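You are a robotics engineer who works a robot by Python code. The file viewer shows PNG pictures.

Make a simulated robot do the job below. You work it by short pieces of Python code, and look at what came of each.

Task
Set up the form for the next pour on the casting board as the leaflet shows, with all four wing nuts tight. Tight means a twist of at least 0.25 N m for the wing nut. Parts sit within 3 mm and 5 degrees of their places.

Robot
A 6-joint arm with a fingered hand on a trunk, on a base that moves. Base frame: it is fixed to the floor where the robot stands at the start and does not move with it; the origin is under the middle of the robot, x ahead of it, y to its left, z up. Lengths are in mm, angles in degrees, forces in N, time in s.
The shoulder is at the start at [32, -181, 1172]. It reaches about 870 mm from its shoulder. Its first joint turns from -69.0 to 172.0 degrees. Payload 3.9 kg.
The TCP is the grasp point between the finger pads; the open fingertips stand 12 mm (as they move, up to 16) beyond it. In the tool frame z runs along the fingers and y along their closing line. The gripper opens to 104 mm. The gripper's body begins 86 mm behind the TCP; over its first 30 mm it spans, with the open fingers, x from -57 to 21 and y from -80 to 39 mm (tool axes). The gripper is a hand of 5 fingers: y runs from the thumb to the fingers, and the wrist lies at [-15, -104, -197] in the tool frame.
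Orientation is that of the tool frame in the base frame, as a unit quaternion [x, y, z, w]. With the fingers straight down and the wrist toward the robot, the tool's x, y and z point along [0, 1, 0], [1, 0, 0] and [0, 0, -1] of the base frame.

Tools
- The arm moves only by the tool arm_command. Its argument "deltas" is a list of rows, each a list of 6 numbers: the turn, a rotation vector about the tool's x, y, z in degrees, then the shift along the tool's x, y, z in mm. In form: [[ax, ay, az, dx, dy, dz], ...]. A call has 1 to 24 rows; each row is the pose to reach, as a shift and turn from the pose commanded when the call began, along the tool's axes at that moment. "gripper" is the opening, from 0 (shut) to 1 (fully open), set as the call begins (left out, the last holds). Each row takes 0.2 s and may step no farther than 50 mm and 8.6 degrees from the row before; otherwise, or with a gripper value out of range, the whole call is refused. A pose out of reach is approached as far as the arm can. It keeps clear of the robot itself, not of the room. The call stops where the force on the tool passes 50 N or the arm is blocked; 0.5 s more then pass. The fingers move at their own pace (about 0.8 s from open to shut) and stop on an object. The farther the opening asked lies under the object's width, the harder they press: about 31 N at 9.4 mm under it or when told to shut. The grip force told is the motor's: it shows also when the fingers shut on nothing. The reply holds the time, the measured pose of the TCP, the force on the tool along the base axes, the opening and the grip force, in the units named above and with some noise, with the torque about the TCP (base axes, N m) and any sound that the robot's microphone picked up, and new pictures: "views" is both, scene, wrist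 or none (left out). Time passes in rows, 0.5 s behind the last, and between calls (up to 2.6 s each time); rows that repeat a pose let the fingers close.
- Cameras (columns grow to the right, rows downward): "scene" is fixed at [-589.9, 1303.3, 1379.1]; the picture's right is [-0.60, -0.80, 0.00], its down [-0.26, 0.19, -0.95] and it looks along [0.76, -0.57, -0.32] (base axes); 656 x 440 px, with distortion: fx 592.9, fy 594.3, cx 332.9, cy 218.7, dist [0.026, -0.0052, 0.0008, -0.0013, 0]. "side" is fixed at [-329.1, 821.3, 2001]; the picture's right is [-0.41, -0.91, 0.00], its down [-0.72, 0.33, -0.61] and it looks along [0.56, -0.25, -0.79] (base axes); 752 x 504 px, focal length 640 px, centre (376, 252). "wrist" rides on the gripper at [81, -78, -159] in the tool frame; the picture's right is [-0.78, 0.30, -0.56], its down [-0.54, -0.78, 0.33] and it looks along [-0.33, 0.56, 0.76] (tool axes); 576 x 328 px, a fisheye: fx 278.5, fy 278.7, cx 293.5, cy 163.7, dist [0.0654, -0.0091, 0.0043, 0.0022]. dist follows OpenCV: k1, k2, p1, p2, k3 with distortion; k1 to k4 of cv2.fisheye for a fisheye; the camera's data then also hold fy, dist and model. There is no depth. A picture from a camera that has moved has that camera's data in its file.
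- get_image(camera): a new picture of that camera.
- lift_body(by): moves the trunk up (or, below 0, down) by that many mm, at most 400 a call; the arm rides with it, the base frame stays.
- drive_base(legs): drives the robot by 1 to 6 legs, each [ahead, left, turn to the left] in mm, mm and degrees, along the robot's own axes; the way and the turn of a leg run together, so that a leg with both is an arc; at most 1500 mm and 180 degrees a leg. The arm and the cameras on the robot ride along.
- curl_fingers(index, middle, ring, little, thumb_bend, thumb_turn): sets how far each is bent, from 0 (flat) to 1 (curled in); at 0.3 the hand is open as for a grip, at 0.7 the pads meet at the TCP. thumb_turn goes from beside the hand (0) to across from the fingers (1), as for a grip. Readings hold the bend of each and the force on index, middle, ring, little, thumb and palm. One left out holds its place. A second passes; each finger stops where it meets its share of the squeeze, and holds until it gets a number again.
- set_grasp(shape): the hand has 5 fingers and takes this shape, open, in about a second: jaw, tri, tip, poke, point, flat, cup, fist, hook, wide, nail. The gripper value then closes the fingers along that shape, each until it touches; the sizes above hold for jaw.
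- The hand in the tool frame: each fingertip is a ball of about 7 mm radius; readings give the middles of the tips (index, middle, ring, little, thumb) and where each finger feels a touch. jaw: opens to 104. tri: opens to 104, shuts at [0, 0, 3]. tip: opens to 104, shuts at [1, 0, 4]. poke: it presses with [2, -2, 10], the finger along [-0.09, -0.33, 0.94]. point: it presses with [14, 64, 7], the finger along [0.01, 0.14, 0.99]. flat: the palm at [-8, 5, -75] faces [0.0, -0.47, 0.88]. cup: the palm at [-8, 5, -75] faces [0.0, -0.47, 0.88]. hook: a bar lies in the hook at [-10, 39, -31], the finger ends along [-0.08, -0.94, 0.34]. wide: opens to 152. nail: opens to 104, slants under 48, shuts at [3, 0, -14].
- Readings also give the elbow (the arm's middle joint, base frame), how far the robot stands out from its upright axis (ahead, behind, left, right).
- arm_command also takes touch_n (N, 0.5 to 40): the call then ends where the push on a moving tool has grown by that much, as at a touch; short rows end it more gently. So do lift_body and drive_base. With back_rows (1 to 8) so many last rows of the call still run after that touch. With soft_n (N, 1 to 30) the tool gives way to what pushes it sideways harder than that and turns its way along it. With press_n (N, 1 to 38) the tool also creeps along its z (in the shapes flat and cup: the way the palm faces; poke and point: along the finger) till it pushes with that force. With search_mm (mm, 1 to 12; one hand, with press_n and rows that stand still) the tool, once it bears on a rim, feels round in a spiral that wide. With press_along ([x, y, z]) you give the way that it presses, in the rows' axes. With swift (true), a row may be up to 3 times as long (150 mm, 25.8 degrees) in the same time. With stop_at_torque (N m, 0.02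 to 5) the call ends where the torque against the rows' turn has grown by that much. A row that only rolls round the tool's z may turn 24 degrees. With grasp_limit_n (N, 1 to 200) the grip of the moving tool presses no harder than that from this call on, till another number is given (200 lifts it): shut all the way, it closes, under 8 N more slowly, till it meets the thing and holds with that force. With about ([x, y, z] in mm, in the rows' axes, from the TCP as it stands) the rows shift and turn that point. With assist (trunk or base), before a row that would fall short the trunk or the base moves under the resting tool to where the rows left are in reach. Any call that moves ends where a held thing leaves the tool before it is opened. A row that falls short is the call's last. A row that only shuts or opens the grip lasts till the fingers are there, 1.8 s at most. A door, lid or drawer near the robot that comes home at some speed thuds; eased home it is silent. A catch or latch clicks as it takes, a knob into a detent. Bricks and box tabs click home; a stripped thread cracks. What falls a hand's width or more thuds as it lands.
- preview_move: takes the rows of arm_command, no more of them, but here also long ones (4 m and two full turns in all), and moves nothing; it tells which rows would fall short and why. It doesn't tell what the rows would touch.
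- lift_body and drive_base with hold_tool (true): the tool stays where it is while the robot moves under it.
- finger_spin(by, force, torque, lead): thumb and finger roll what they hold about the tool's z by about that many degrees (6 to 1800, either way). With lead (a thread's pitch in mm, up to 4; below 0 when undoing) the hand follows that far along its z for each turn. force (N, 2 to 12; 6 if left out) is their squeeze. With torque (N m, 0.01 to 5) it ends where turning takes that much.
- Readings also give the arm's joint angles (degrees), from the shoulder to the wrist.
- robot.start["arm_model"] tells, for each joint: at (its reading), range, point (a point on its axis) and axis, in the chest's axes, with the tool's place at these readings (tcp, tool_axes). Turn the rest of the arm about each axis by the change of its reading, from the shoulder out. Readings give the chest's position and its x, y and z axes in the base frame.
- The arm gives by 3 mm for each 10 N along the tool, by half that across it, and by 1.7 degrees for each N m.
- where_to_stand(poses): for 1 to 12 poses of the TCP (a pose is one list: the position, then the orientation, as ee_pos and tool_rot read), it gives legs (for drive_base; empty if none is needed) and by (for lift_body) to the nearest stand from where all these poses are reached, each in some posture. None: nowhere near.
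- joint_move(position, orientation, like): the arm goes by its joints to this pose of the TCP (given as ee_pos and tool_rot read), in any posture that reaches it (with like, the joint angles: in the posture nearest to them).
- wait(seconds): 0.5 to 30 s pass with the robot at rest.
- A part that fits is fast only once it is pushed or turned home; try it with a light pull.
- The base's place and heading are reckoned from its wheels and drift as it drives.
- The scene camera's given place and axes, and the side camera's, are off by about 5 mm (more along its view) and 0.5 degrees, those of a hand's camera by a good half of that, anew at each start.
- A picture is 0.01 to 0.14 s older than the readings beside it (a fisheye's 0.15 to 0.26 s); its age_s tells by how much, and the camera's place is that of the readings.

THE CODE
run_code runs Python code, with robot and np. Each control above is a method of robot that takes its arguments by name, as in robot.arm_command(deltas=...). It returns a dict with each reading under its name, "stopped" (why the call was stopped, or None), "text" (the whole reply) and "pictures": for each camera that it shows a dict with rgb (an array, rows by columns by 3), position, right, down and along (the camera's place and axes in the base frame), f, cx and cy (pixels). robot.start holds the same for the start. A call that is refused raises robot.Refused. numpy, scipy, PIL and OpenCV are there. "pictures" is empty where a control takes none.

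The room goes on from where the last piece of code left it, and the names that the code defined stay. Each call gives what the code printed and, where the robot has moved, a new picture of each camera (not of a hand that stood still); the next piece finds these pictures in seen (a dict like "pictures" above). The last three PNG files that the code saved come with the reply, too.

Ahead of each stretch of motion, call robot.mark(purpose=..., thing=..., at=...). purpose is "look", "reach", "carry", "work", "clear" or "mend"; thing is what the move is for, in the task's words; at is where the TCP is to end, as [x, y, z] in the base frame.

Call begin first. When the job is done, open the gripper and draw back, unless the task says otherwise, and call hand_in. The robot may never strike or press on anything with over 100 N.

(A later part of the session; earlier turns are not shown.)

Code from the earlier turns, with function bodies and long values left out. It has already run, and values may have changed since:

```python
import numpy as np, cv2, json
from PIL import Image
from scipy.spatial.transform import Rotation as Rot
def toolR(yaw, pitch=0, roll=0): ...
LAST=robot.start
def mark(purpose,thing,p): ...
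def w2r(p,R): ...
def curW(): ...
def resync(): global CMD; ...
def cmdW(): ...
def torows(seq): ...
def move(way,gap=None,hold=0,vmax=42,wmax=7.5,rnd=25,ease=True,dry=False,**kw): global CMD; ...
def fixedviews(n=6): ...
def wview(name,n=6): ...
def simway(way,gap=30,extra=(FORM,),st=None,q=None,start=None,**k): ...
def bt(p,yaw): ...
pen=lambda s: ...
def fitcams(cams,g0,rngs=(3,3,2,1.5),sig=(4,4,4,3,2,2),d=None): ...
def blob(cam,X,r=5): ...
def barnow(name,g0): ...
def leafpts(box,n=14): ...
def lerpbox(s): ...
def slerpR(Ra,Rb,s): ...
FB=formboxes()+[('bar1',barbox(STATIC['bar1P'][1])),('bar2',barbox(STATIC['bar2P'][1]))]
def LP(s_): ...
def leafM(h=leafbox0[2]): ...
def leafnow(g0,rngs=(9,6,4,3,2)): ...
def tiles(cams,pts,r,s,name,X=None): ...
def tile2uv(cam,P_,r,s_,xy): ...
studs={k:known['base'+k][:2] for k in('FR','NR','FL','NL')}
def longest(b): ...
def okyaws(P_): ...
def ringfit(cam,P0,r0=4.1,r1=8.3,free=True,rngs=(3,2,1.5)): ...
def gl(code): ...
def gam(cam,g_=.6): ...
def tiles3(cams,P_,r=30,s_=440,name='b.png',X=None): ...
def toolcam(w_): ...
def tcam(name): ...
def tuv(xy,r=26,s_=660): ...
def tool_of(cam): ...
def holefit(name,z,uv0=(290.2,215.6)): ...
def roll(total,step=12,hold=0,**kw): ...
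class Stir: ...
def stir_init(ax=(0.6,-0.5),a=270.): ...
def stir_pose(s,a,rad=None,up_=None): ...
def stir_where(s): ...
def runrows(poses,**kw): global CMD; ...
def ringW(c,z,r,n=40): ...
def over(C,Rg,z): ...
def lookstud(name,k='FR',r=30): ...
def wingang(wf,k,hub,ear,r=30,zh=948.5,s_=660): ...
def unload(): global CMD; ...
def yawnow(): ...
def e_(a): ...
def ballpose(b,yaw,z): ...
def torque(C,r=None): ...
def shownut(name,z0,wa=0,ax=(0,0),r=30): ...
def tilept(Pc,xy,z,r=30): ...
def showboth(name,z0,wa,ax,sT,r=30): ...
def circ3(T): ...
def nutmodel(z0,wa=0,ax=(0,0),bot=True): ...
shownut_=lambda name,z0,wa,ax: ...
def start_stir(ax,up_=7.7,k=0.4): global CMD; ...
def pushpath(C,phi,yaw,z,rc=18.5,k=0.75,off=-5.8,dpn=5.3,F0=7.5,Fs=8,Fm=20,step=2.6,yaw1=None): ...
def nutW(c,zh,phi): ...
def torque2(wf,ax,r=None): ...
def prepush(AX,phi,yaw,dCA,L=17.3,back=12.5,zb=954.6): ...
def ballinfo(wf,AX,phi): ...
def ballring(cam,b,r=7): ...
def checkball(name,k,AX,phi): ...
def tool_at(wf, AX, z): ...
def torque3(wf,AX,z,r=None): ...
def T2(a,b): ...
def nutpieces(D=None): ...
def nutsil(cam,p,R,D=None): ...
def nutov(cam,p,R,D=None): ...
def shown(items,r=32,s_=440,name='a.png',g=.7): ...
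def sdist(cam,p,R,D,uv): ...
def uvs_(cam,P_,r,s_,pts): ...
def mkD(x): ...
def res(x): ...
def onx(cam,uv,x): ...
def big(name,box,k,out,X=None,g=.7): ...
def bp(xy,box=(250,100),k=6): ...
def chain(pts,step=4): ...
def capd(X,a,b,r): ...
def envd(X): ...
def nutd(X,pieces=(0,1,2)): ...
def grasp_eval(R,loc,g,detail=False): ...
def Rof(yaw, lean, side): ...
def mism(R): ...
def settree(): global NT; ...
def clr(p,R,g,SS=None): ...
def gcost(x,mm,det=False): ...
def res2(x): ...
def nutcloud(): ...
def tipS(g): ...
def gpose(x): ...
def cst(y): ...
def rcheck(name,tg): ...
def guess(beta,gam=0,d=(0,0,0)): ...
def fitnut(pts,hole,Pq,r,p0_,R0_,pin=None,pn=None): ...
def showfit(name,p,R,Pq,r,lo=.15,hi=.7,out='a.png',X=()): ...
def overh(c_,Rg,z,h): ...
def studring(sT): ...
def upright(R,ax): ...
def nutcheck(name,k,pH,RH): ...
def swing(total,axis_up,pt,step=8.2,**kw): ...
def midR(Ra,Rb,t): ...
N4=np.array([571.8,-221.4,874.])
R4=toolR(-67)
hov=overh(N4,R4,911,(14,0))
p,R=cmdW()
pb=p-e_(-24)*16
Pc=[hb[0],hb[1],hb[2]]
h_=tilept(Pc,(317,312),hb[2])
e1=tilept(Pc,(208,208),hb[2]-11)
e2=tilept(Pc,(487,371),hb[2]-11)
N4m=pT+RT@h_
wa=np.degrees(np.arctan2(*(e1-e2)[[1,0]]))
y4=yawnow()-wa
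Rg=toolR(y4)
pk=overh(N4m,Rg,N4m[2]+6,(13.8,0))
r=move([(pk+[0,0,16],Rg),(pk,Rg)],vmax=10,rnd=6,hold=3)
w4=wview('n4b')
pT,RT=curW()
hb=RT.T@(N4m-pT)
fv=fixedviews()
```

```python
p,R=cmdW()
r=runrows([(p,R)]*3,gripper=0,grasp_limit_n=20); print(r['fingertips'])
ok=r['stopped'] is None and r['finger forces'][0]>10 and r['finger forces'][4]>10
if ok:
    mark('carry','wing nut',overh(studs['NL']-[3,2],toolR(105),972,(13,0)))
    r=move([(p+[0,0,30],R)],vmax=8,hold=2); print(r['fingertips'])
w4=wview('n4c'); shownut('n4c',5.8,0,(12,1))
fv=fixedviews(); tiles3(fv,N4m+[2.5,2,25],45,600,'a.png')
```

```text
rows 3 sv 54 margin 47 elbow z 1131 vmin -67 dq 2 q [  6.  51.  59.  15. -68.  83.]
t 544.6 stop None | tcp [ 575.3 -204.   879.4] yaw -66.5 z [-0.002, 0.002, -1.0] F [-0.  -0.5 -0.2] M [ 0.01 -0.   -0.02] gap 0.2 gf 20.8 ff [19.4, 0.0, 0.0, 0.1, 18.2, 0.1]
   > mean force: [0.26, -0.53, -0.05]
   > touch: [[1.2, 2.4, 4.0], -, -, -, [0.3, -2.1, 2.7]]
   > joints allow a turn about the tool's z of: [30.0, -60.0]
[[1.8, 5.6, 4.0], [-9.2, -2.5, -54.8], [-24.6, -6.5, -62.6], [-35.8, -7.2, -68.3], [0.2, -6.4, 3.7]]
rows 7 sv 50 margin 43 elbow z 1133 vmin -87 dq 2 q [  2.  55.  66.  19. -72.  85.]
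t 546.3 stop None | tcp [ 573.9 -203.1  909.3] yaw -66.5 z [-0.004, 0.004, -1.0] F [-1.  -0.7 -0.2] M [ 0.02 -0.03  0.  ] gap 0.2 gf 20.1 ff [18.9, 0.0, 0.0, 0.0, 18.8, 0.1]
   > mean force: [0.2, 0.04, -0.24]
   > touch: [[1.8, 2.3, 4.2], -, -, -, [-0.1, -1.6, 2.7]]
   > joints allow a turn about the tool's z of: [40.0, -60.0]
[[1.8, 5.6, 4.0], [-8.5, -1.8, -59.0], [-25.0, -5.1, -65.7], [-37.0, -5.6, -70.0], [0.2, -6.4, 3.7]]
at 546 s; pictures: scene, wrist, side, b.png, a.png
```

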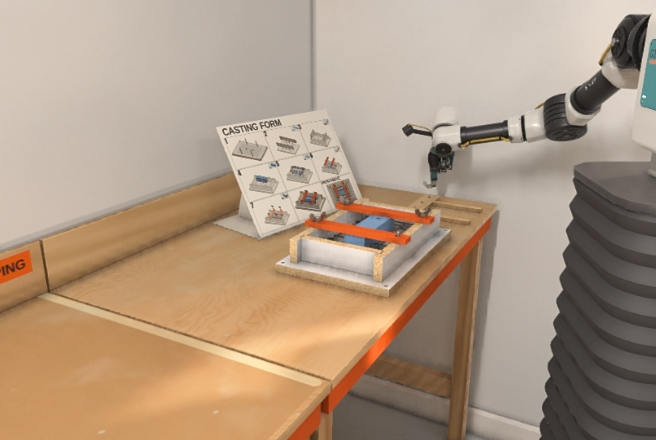

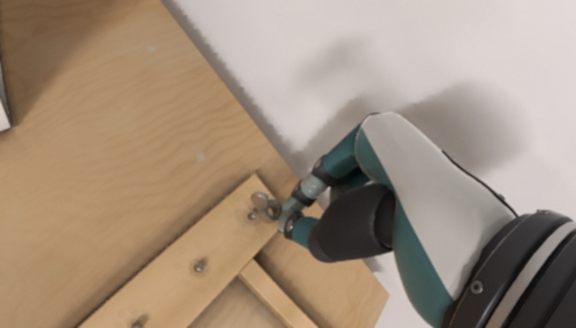

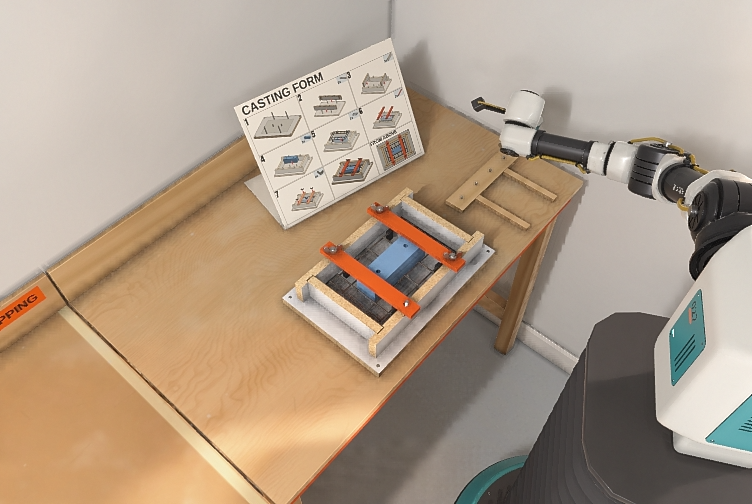

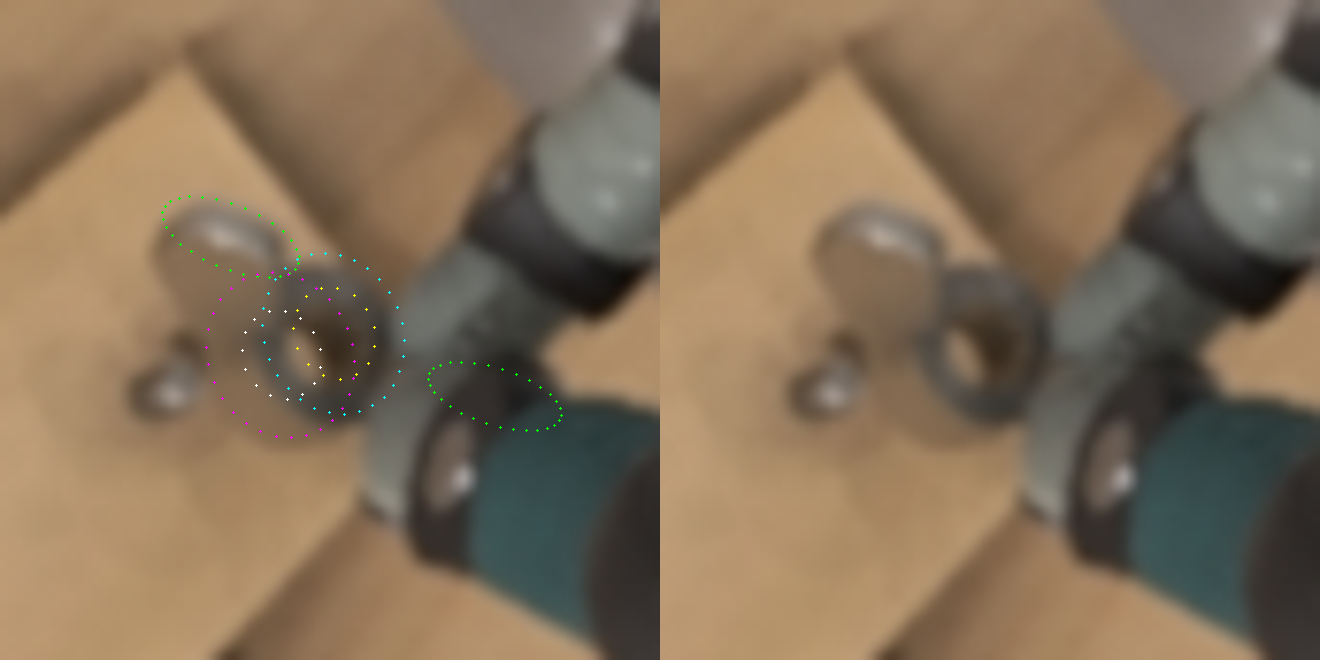

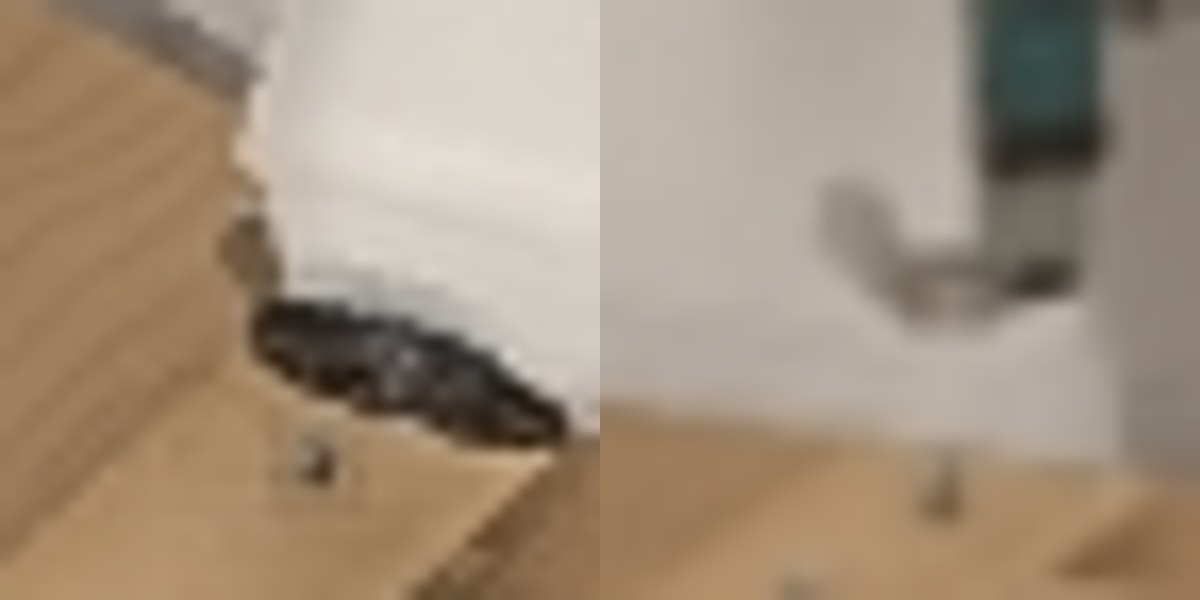

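```python
Pq=np.array([12,1,5.8]); R0_=np.diag([1.,-1,-1])
pts=[(153,250),(165,222),(200,203),(240,208),(275,232),(165,290),(195,330),(222,415),(260,442),(300,445),(310,263),(350,275),(380,310),(390,350)]
pin=np.array([1.,0,3.6]); pn=np.array([1.6,12,.3]); pn/=np.linalg.norm(pn)
pH,RH=fitnut(pts,(322,343),Pq,30,np.array([12.5,0,5.8]),R0_,pin=pin,pn=None); axH=RH[:,2]
showfit('n4c',pH,RH,Pq,30)
```

```text
p [13.  -0.7  5.3] axis [-0.06  0.03 -1.  ] wing [ 1.   -0.05 -0.06] n [-0.05 -1.   -0.03] cost 1.9 sd [0.4 0.4 1.  1.3 1.1 1.2]
pinch in nut frame [-11.9  -0.    2.4]
at 546 s; pictures: a.png
```

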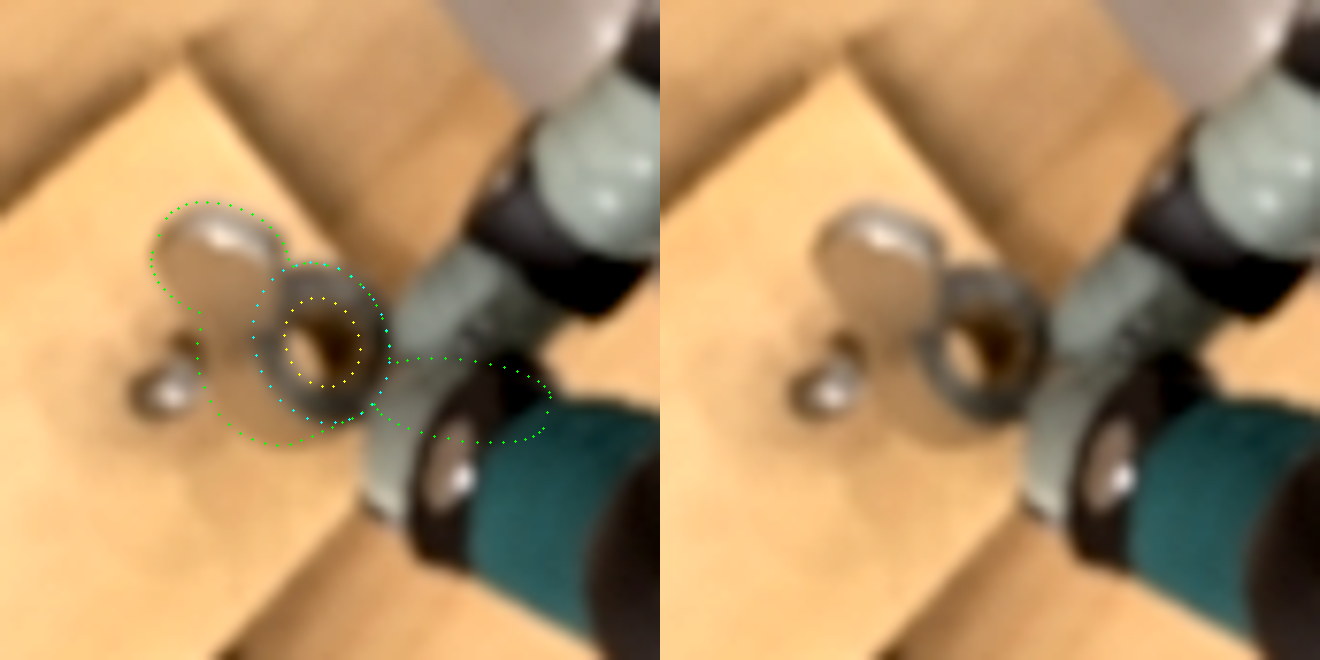

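```python
RN=upright(toolR(104),axH); dCA=np.array([3,2,2.]); nb=pH-8.8*axH
pN=np.array([*studs['NL'],949+8])-dCA-RN@nb; print(pN)
wc=[(np.array([588,-130,962.]),toolR(-54)),(np.array([600,20,1000.]),toolR(-20)),(np.array([585,150,1002.]),toolR(25)),(np.array([505,285,998.]),toolR(84)),(pN+[0,0,14],RN),(pN,RN)]
print(simway(wc,10,extra=FB))
mark('carry','wing nut',pN)
r=move(wc,vmax=27,wmax=6.8,hold=3); print(r['fingertips'])
wf,pT,RT=nutcheck('n4d','NL',pH,RH); showfit('n4d',pH,RH,Pq,30,out='b.png')
```

```text
[461.8  321.57 969.8 ]
({'leaf': 163, 'room': 59, 'table': 47, 'far': 72, 'near': 33, 'eR': 63, 'eL': 56, 'coreP': 56, 'sFL': 109, 'sFR': 64, 'sNL': 12, 'sNR': 94, 'bar1': 20, 'bar2': 50, 'armroom': 158, 'arm': 123, 'sv': 51, 'mg': 11, 'err': 0}, array([  22.59,   15.63,  101.22,   54.19, -103.76,  -58.29]))
rows 33 sv 51 margin 11 elbow z 1053 vmin -89 dq 7 q [  23.   16.  101.   54. -104.  -58.]
t 552.1 stop None | tcp [526.2 275.1 997.8] yaw 71.3 z [-0.003, 0.003, -1.0] F [ 1.  -0.6 -0.5] M [0.02 0.01 0.  ] gap 0.2 gf 20.1 ff [19.1, 0.0, 0.0, 0.0, 19.0, 0.0]
   > touch: [[1.5, 1.0, 4.1], -, -, -, [0.5, -1.7, 2.9]]
   > joints allow a turn about the tool's z of: [140.0, -40.0]
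t 554.0 stop None | tcp [464.5 342.9 969.9] yaw 104.9 z [0.038, 0.039, -0.999] F [ 0.2 -0.2  0.1] M [-0.03 -0.01 -0.01] gap 0.2 gf 20.2 ff [19.1, 0.1, 0.1, 0.1, 19.0, 0.1]
   > mean force: [0.09, -0.19, -0.58]
   > touch: [[0.8, 1.1, 3.8], -, -, -, [0.4, -2.0, 3.0]]
   > joints allow a turn about the tool's z of: [80.0, -20.0]
[[1.8, 5.6, 4.0], [-8.5, -1.8, -59.0], [-25.2, -4.3, -64.3], [-37.0, -5.6, -70.0], [0.2, -6.4, 3.7]]
cam [ 2.85  1.76  0.34 -0.07  0.4   0.4 ] sd [0.25 0.48 0.34 0.11 0.09 0.05]
cam [466.94 324.29 970.92] arm [462.42 323.39 969.97] nut bottom - stud top [2.02 0.84 7.19] axis [0.01 0.   1.  ]
at 554 s; pictures: scene, wrist, side, a.png, b.png
```

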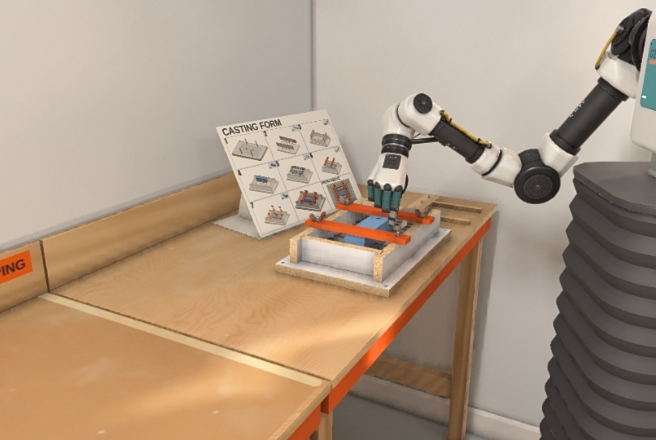

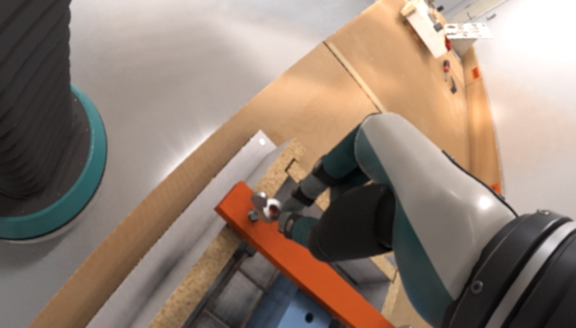

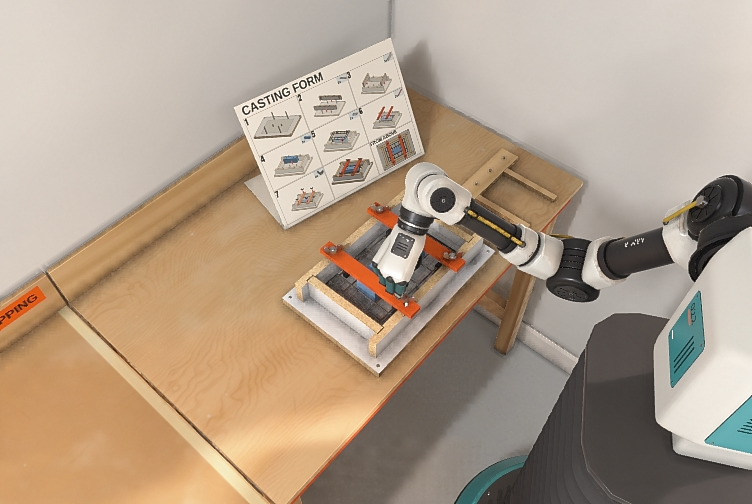

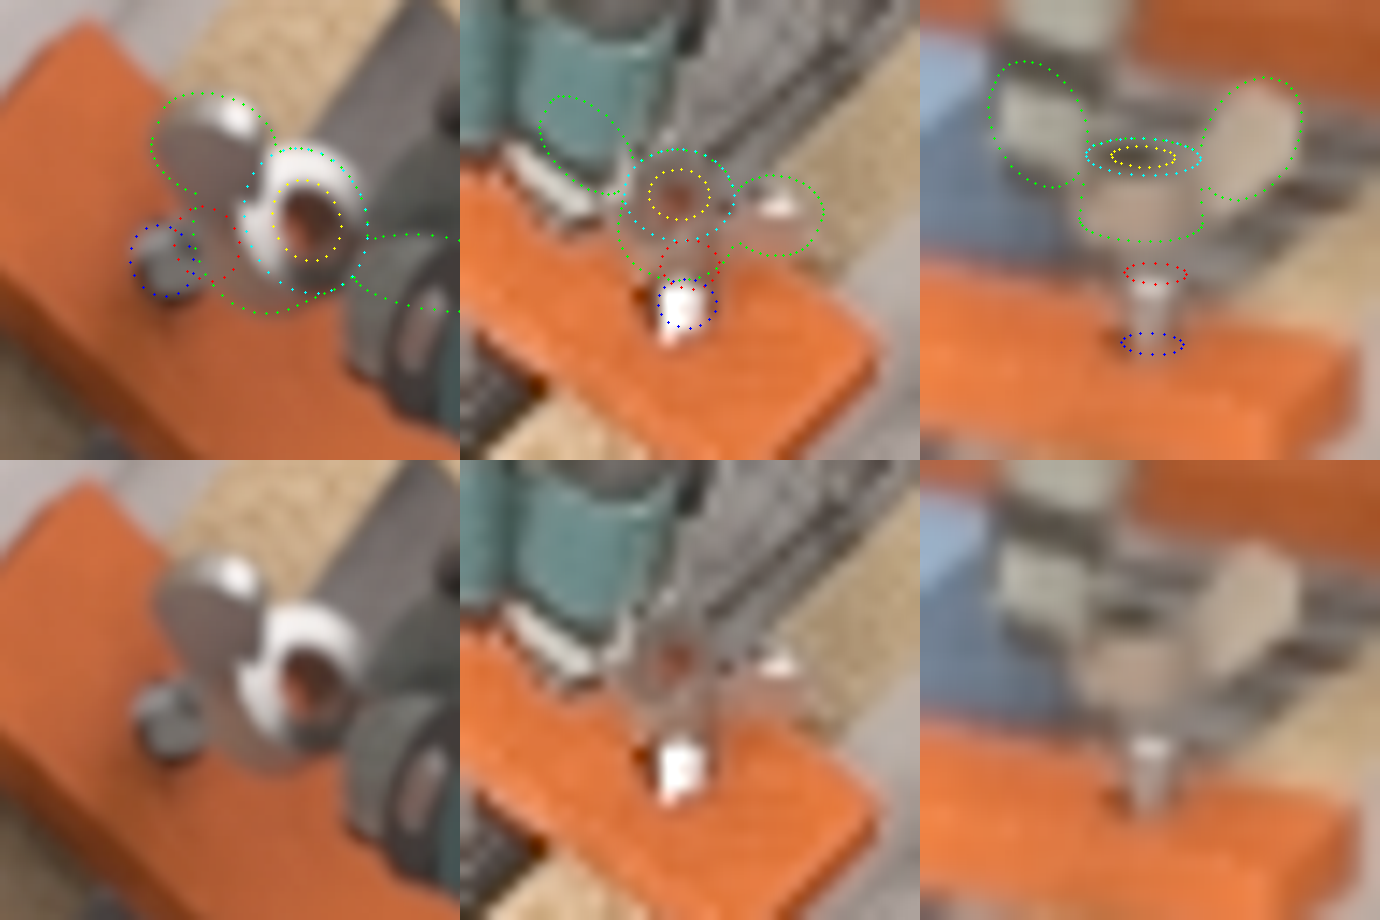

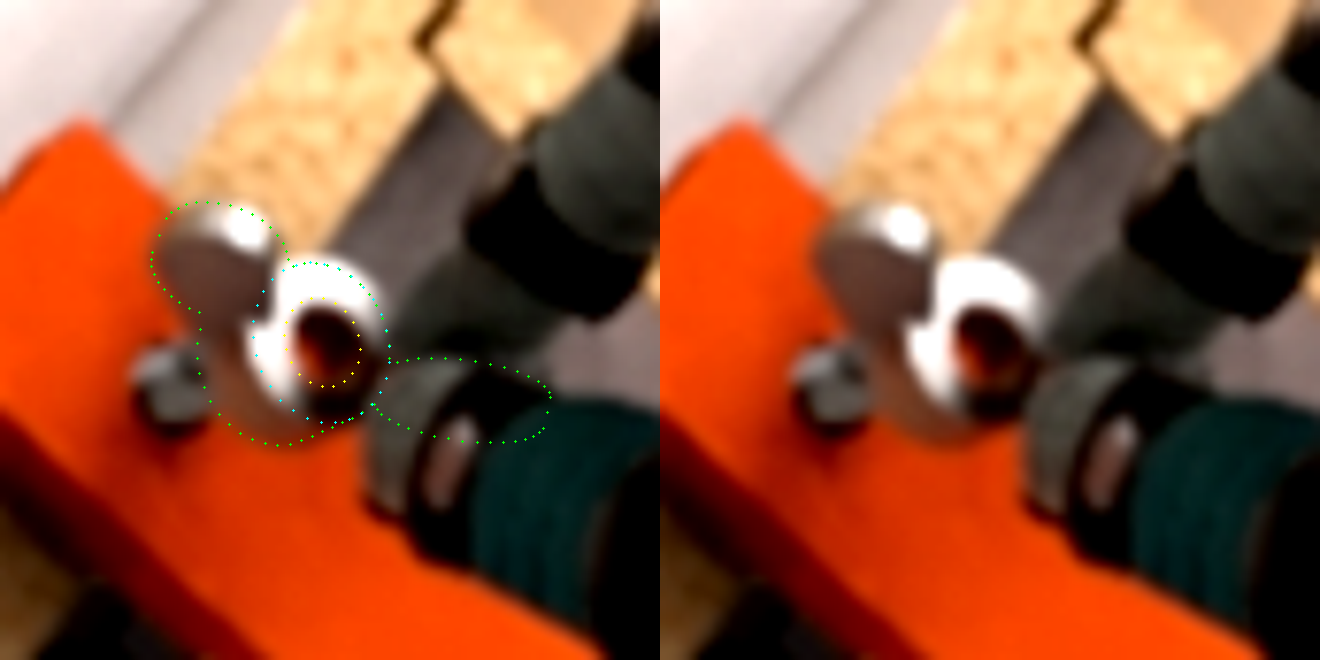

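```python
p,R=cmdW(); print(p-curW()[0])
p1=p+np.array([-1.9,-0.9,-4.2])
r=runrows([(p+(p1-p)*.5,R),(p1,R),(p1,R),(p1,R),(p1,R)])
wf,pT,RT=nutcheck('n4e','NL',pH,RH)
```

```text
[-0.62 -1.82 -0.17]
rows 5 sv 90 margin 12 elbow z 1052 vmin 127 dq 1 q [  22.   16.  102.   55. -103.  -59.]
t 555.1 stop None | tcp [461.9 340.6 965.9] yaw 104.8 z [0.04, 0.041, -0.998] F [-0.3 -0.1  0.3] M [-0.02 -0.02  0.02] gap 0.2 gf 20.9 ff [19.2, 0.1, 0.1, 0.0, 19.1, 0.1]
   > mean force: [-0.56, -0.14, -0.11]
   > touch: [[1.3, 2.7, 3.6], -, -, -, [-0.1, -2.0, 3.1]]
   > joints allow a turn about the tool's z of: [80.0, -20.0]
cam [ 3.13  2.39 -0.4  -0.03  0.47  0.44] sd [0.25 0.49 0.33 0.12 0.09 0.05]
cam [464.65 323.18 966.72] arm [459.86 321.08 965.97] nut bottom - stud top [-0.26 -0.26  2.97] axis [0. 0. 1.]
at 555 s; pictures: scene, wrist, side, a.png
```

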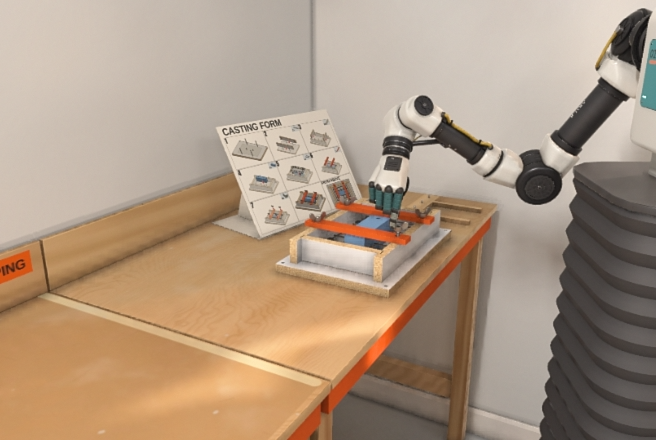

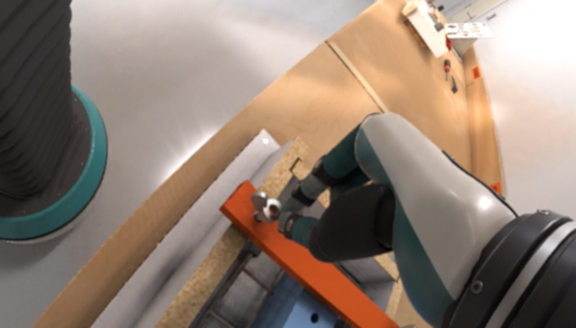

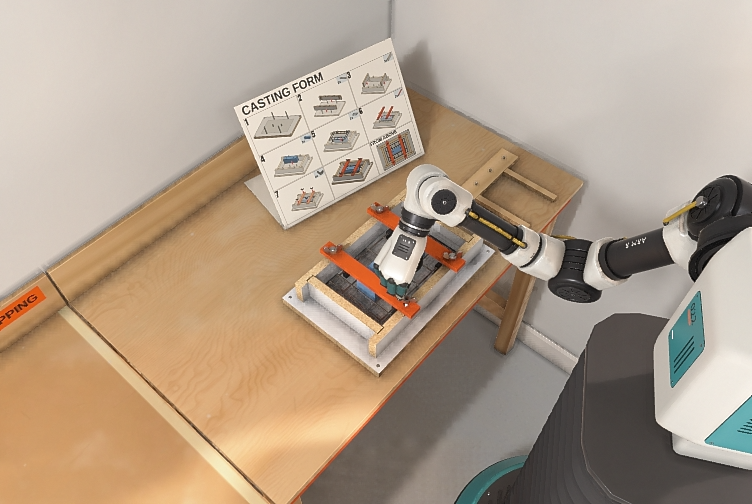

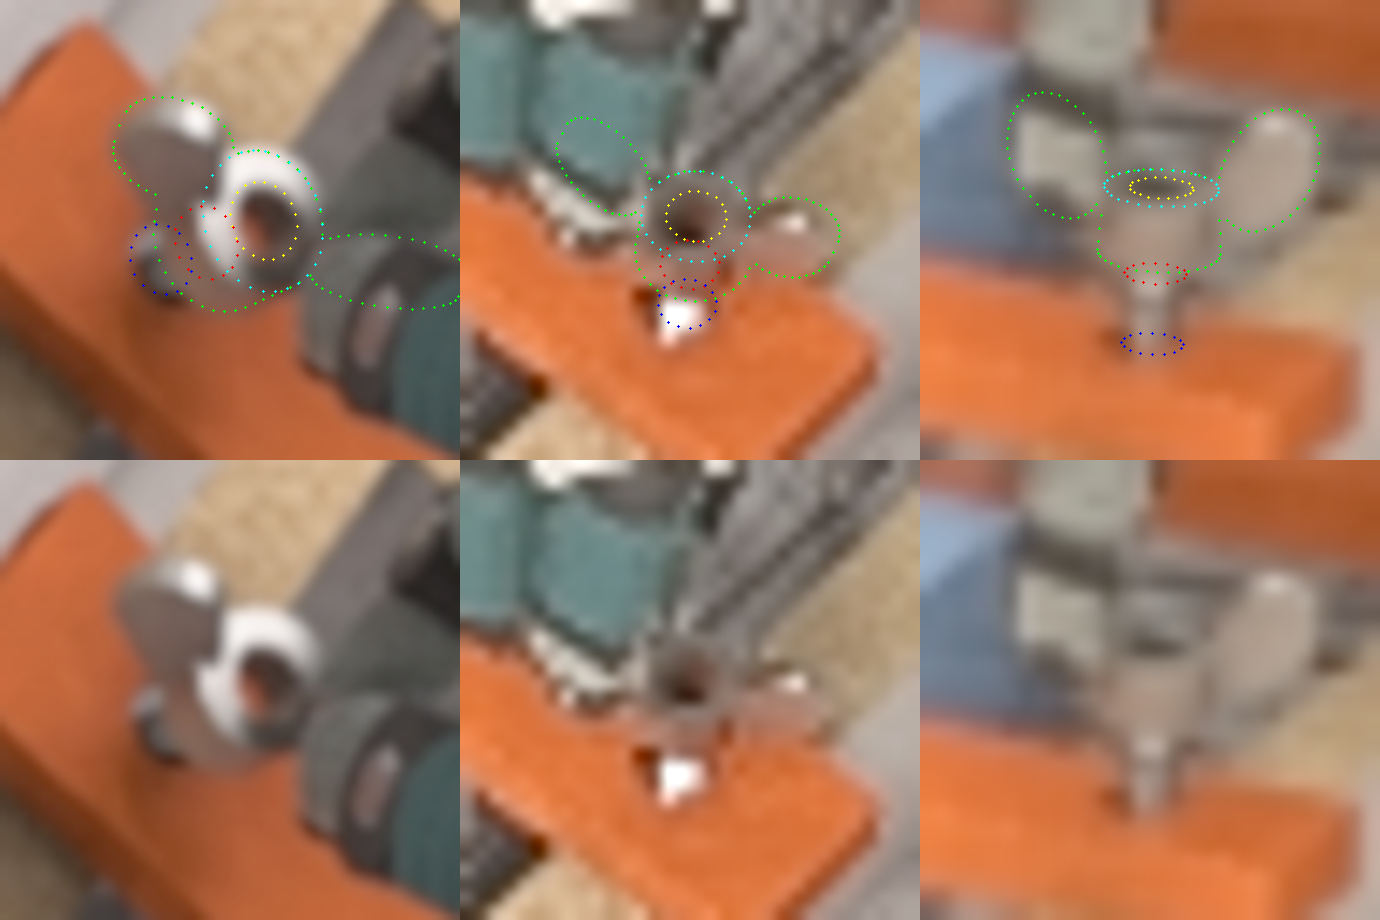

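```python
p,R=cmdW(); z0=curW()[0][2]
rows=[(p+np.array([0,0,-1.2*i]),R) for i in range(1,10)]
mark('carry','wing nut',p+[0,0,-8])
r=runrows(rows,touch_n=2); print('went down',z0-curW()[0][2],r['fingertips'])
wf,pT,RT=nutcheck('n4f','NL',pH,RH)
```

```text
rows 9 sv 90 margin 12 elbow z 1050 vmin 127 dq 1 q [  21.   16.  100.   54. -102.  -60.]
t 557.0 stop stopped in row 7: the force on the tool changed by as much as was asked; the commanded pose now lies on the row's line, as far along as the tool got | tcp [462.8 341.6 957.8] yaw 104.9 z [0.042, 0.04, -0.998] F [ 2.5 -2.4 -1.2] M [0.   0.03 0.  ] gap 0.2 gf 20.4 ff [17.3, 0.0, 0.1, 0.0, 19.7, 0.0]
   > touch: [[0.7, 1.3, 3.5], -, -, -, [0.3, -1.9, 2.5]]
   > joints allow a turn about the tool's z of: [80.0, -20.0]
   > stopped in row 7: the force on the tool changed by as much as was asked; the commanded pose now lies on the row's line, as far along as the tool got
went down 8.099910974733916 [[0.7, 5.6, 3.3], [-8.5, -1.8, -59.0], [-25.2, -4.3, -64.3], [-37.0, -5.6, -70.0], [0.3, -6.8, 2.7]]
cam [ 2.17  1.59  0.01 -0.18  0.46  0.47] sd [0.24 0.48 0.33 0.11 0.09 0.05]
cam [464.5  323.7  959.01] arm [460.79 322.07 957.87] nut bottom - stud top [-0.34  0.33 -4.81] axis [-0. -0.  1.]
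at 557 s; pictures: scene, wrist, side, a.png
```

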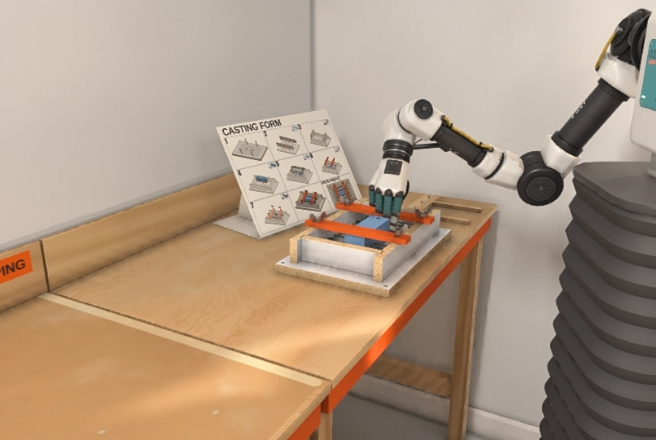

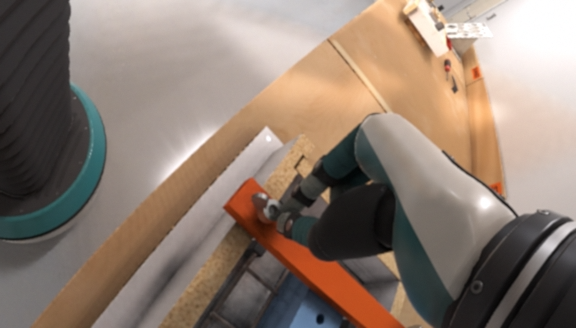

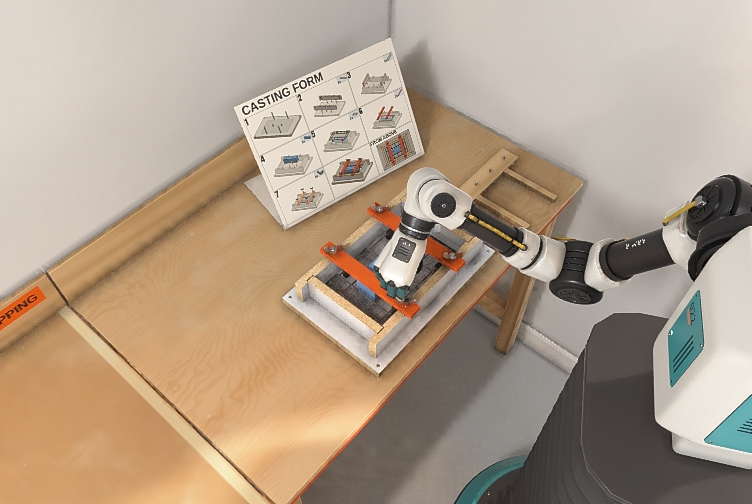

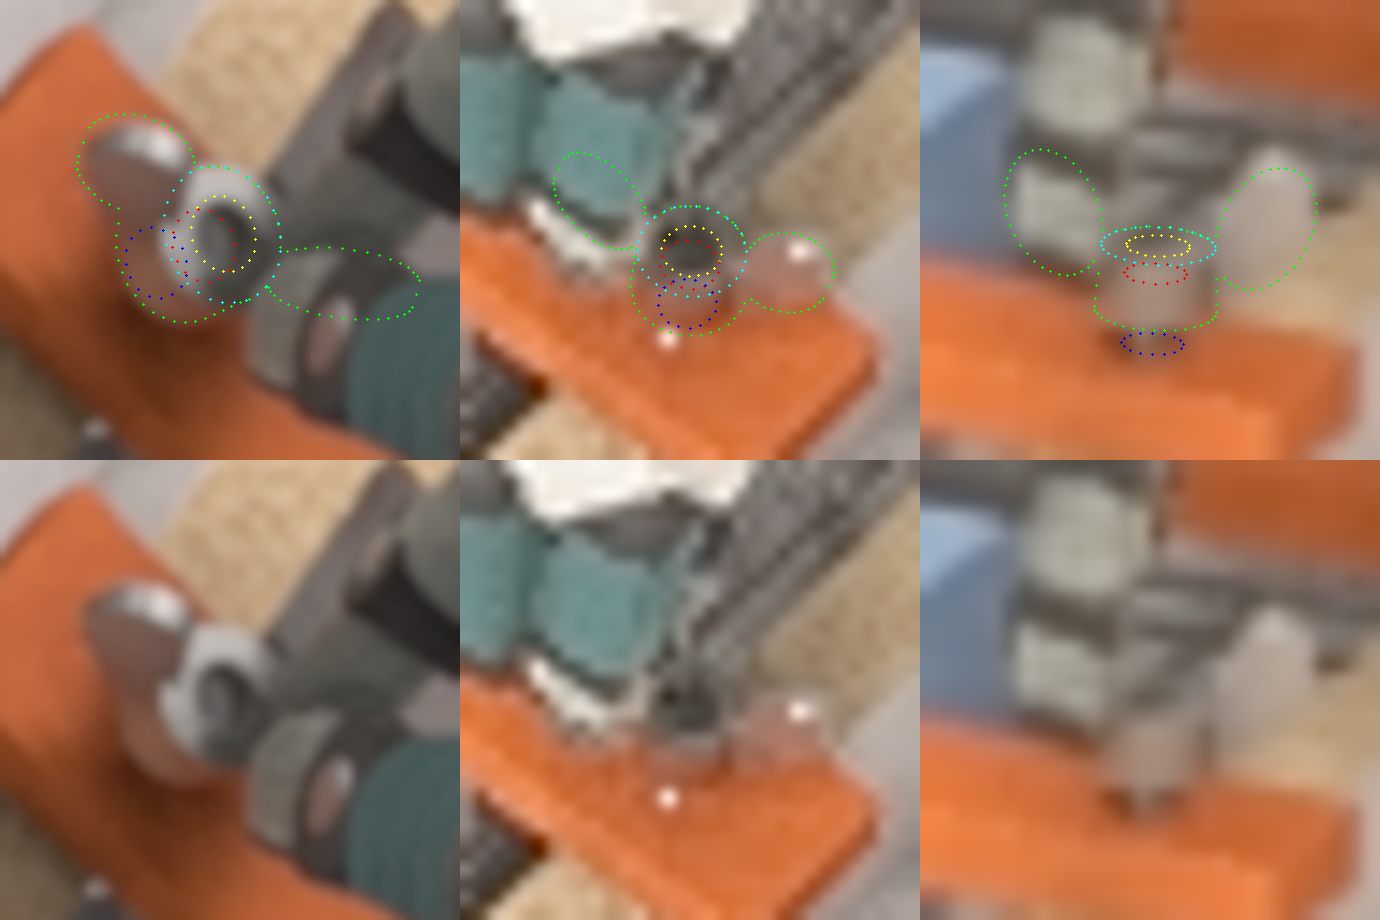

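```python
THB=np.array([0,-29,2.6])
p,R=curW(); Cn=p+R@pH; print(Cn, np.array([*studs['NL'],0])-[3.7,1.6,0])
up_t=R.T@np.array([0,0,1.]); pt=pH-4*axH
for tot in (80,90,100):
    seq=[]
    for x in np.linspace(0,tot,12)[1:]:
        R2=R@Rot.from_rotvec(np.radians(-up_t*x)).as_matrix(); seq.append((p+R@pt-R2@pt,R2))
    o,qE=simway(seq,10,extra=FB); print(tot,o['mg'],o['sv'],qE)
    S4=Stir(); S4.R=toolR(104-tot); S4.C=np.array([448.9,318.4,952]); S4.a0=250; S4.pitch=1.25; S4.rad=17.5; S4.up=8.1
    o,qE=simway([stir_pose(S4,a) for a in np.arange(270,660,30)],44,extra=FB,q=qE,start=w2r(*seq[-1])); print('   ',o,qE)
```

```text
[448.56 318.51 951.92] [448.9 318.4   0. ]
80 13 78 [  7.63  -8.22 114.88 -11.96 -83.51  -1.65]
    {'leaf': 301, 'room': 543, 'table': 92, 'far': 114, 'near': 24, 'eR': 181, 'eL': 35, 'coreP': 23, 'sFL': 108, 'sFR': 165, 'sNL': 2, 'sNR': 116, 'bar1': 8, 'bar2': 99, 'armroom': 373, 'arm': 157, 'sv': 85, 'mg': 13, 'err': 0} [ 10.48  -8.06 112.36  -9.55 -85.5    0.11]
90 11 78 [  7.74 -12.36 113.03 -21.86 -82.09   5.86]
    {'leaf': 302, 'room': 556, 'table': 92, 'far': 115, 'near': 24, 'eR': 172, 'eL': 41, 'coreP': 23, 'sFL': 109, 'sFR': 158, 'sNL': 2, 'sNR': 106, 'bar1': 8, 'bar2': 90, 'armroom': 373, 'arm': 156, 'sv': 87, 'mg': 10, 'err': 0} [ 10.59 -11.42 110.63 -18.64 -84.04   7.87]
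100 7 78 [  8.18 -15.81 110.5  -31.19 -81.29  14.43]
    {'leaf': 303, 'room': 571, 'table': 92, 'far': 116, 'near': 24, 'eR': 162, 'eL': 48, 'coreP': 23, 'sFL': 110, 'sFR': 153, 'sNL': 2, 'sNR': 97, 'bar1': 8, 'bar2': 80, 'armroom': 373, 'arm': 152, 'sv': 89, 'mg': 8, 'err': 0} [ 10.99 -14.23 108.33 -27.23 -83.23  16.47]
at 557 s; pictures: none, as the robot has not moved
```

```python
R2=R@Rot.from_rotvec(np.radians(-up_t*92)).as_matrix()
mark('work','wing nut',p+R@pt-R2@pt)
r=swing(92,up_t,pt,press_n=1.5,soft_n=3,stop_at_torque=.2); print(r['fingertips'])
wf,pT,RT=nutcheck('n4g','NL',pH,RH)
```

```text
rows 12 sv 78 margin 10 elbow z 1012 vmin 120 dq 8 q [  8. -13. 113. -24. -82.   7.]
t 559.8 stop None | tcp [454.4 325.7 957.1] yaw 19.1 z [0.051, -0.032, -0.998] F [ 2.8 -0.3  2.2] M [0.04 0.01 0.05] gap 0.2 gf 20.2 ff [21.7, 0.0, 0.0, 0.0, 19.3, 0.0]
   > touch: [[0.4, 1.9, 3.7], -, -, -, [1.4, -0.8, 2.3]]
   > out of reach, approached as far as the arm can: row 12 (row 12: the arm would meet the robot's body; short by 1.0 mm and 6.0 degrees)
   > joints allow a turn about the tool's z of: [0.0, -100.0]
[[0.8, 6.2, 4.4], [-8.5, -1.8, -59.0], [-25.2, -4.3, -64.3], [-37.0, -5.6, -70.0], [-0.3, -5.7, 3.8]]
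cam [ 3.21  2.36  0.59 -0.04  0.27 -0.01] sd [0.16 0.27 0.26 0.04 0.06 0.03]
cam [456.41 308.66 958.32] arm [452.01 306.32 957.17] nut bottom - stud top [-0.49  0.68 -5.44] axis [-0.   -0.01  1.  ]
at 560 s; pictures: scene, wrist, side, a.png
```

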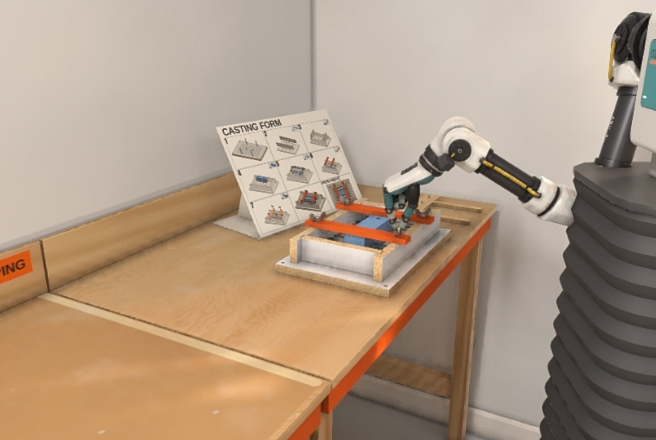

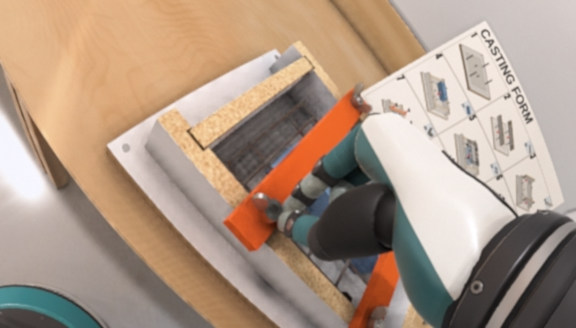

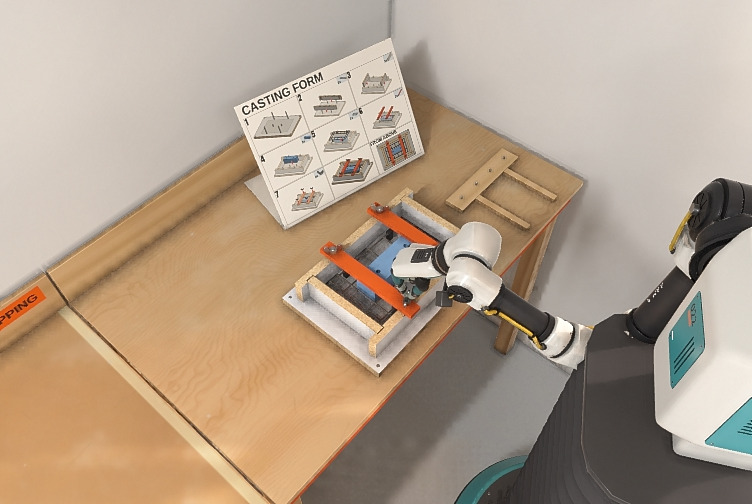

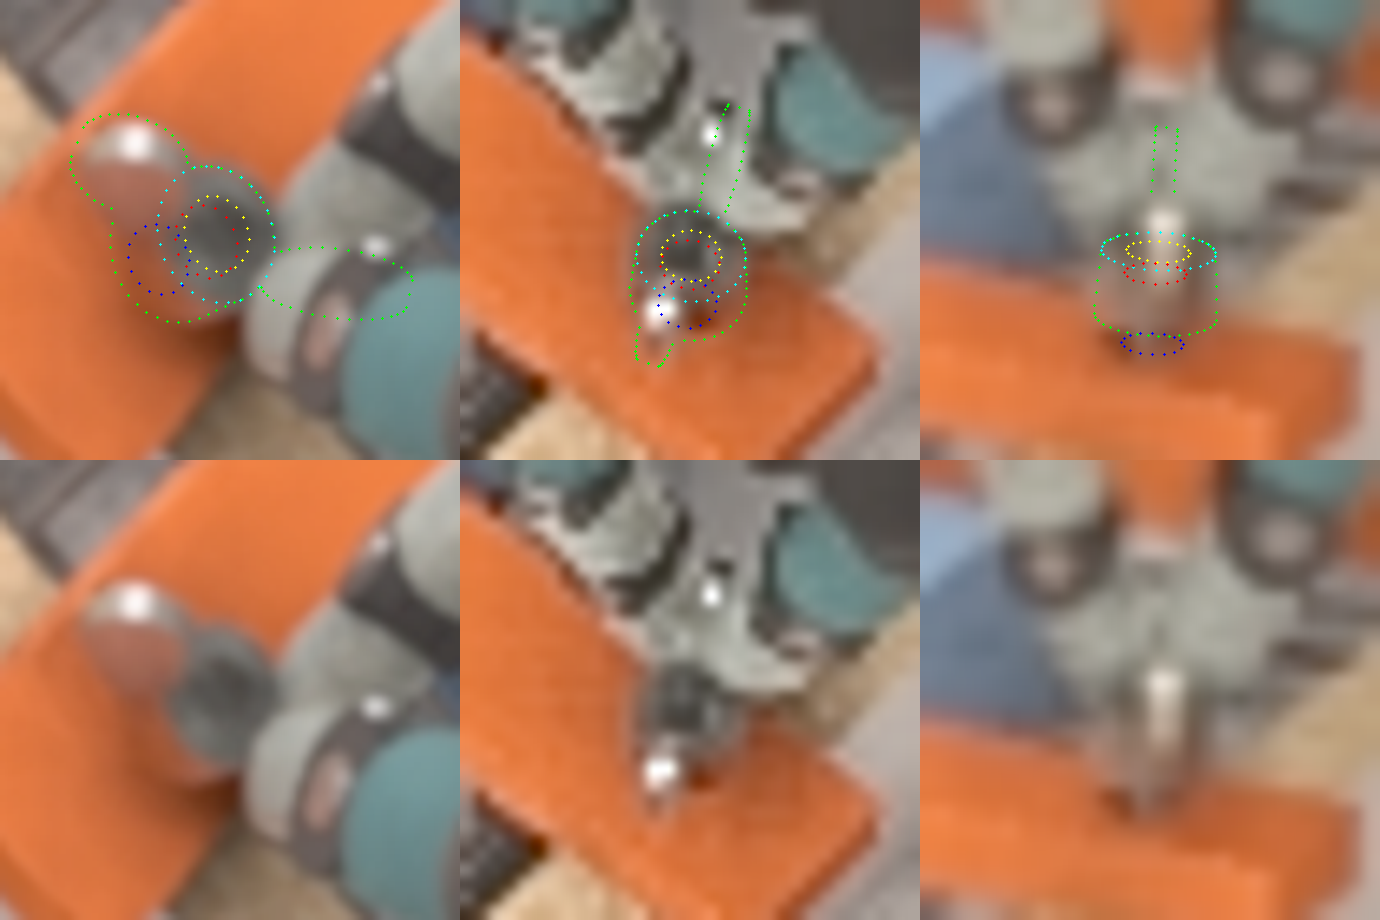

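```python
p,R=curW(); print(p+R@pH, yawnow())
print(robot.preview_move(deltas=[[0,0,0,0,0,0]])['text'])
def entry(S_,p,R):
    p3,R3=stir_pose(S_,268,23,S_.up)
    return [(p,R),(p+[0,0,.7],R),((p+p3)/2+[0,0,.5],midR(R,R3,.6)),(p3,R3),stir_pose(S_,292,19),stir_pose(S_,318)]+[stir_pose(S_,a) for a in np.arange(345,345+30*18,30)]
for y in (12,19,25,30):
    S4=Stir(); S4.R=toolR(y); S4.C=np.array([448.4,318.0,951.4]); S4.a0=250; S4.pitch=1.25; S4.rad=17.5; S4.up=9
    rows=entry(S4,p,R); print(y,robot.preview_move(deltas=torows([w2r(*x) for x in rows]))['text'][:700])
print(LAST['text'])
```

```text
[447.62 318.3  951.26] 18.033951907638286
every row is in reach
fingertips at the last pose, as now bent (base frame): [[278.0, 492.0, 952.0], [276.0, 480.0, 1015.0], [285.0, 468.0, 1022.0], [292.0, 458.0, 1027.0], [270.0, 483.0, 952.0]]
12 would fall short: row 3, 4, 5, 6, 7, 8, 9, 16, 17, 18, 19, 20, 21 (row 3: the arm would meet the robot's body; short by 7.0 mm and 4.0 degrees; another posture of the arm reaches the last pose; with assist the robot looks for a place from which the rows are in reach)
fingertips at the last pose, as now bent (base frame): [[310.0, 516.0, 953.0], [311.0, 504.0, 1016.0], [319.0, 490.0, 1022.0], [325.0, 480.0, 1027.0], [302.0, 508.0, 954.0]]
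19 would fall short: row 5, 6, 7, 8, 18, 19, 20 (row 5: the arm would meet the robot's body; short by 4.0 mm and 0.0 degrees; another posture of the arm reaches the last pose; with assist the robot looks for a place from which the rows are in reach)
fingertips at the last pose, as now bent (base frame): [[308.0, 522.0, 953.0], [309.0, 509.0, 1016.0], [319.0, 497.0, 1022.0], [326.0, 487.0, 1027.0], [300.0, 513.0, 954.0]]
25 would fall short: row 7, 19 (row 7: the arm would meet the robot's body; short by 4.0 mm and 0.0 degrees; another posture of the arm reaches the last pose; with assist the robot looks for a place from which the rows are in reach)
fingertips at the last pose, as now bent (base frame): [[305.0, 526.0, 953.0], [308.0, 514.0, 1016.0], [319.0, 502.0, 1022.0], [327.0, 493.0, 1027.0], [298.0, 516.0, 954.0]]
30 every row is in reach
fingertips at the last pose, as now bent (base frame): [[302.0, 529.0, 953.0], [306.0, 517.0, 1016.0], [318.0, 507.0, 1022.0], [327.0, 498.0, 1027.0], [296.0, 519.0, 954.0]]
t: 559.8
ee_pos: [275.0, 486.7, 957.1]
tool_rot: [0.391, 0.92, 0.008, 0.029]
wrist_force: [2.7, 0.9, 2.2]
moment: [0.03, 0.03, 0.05]
finger_gap: 0.2
grasp_force: 20.2
shape: tip
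bend: [0.69, 1.0, 1.0, 1.0, 0.7, 1.0]
finger forces: [21.7, 0.0, 0.0, 0.0, 19.3, 0.0]
fingertips: [[0.8, 6.2, 4.4], [-8.5, -1.8, -59.0], [-25.2, -4.3, -64.3], [-37.0, -5.6, -70.0], [-0.3, -5.7, 3.8]]
touch: [[0.4, 1.9, 3.7], -, -, -, [1.4, -0.8, 2.3]]
joint angles: [7.2, -10.5, 0.0, 114.1, -17.5, -81.9, 2.8]
elbow: [-24.0, 240.4, 1018.7]
out of reach, approached as far as the arm can: row 12 (row 12: the arm would meet the robot's body; short by 1.0 mm and 6.0 degrees)
joints allow a turn about the tool's z of: [0.0, -100.0]
trunk travel left (down, up): [-439.0, 18.0]
robot x, y, heading: [-167.3, 242.8, 53.9]
stands out: [499.0, 326.0, 284.0, 285.0]
chest position: [-183.9, 220.7, 1335.5]
chest axes: [[0.5911, 0.8066, -0.0021], [-0.8066, 0.5911, 0.0017], [0.0026, 0.0007, 1.0]]
at 560 s; pictures: scene, wrist, side
```

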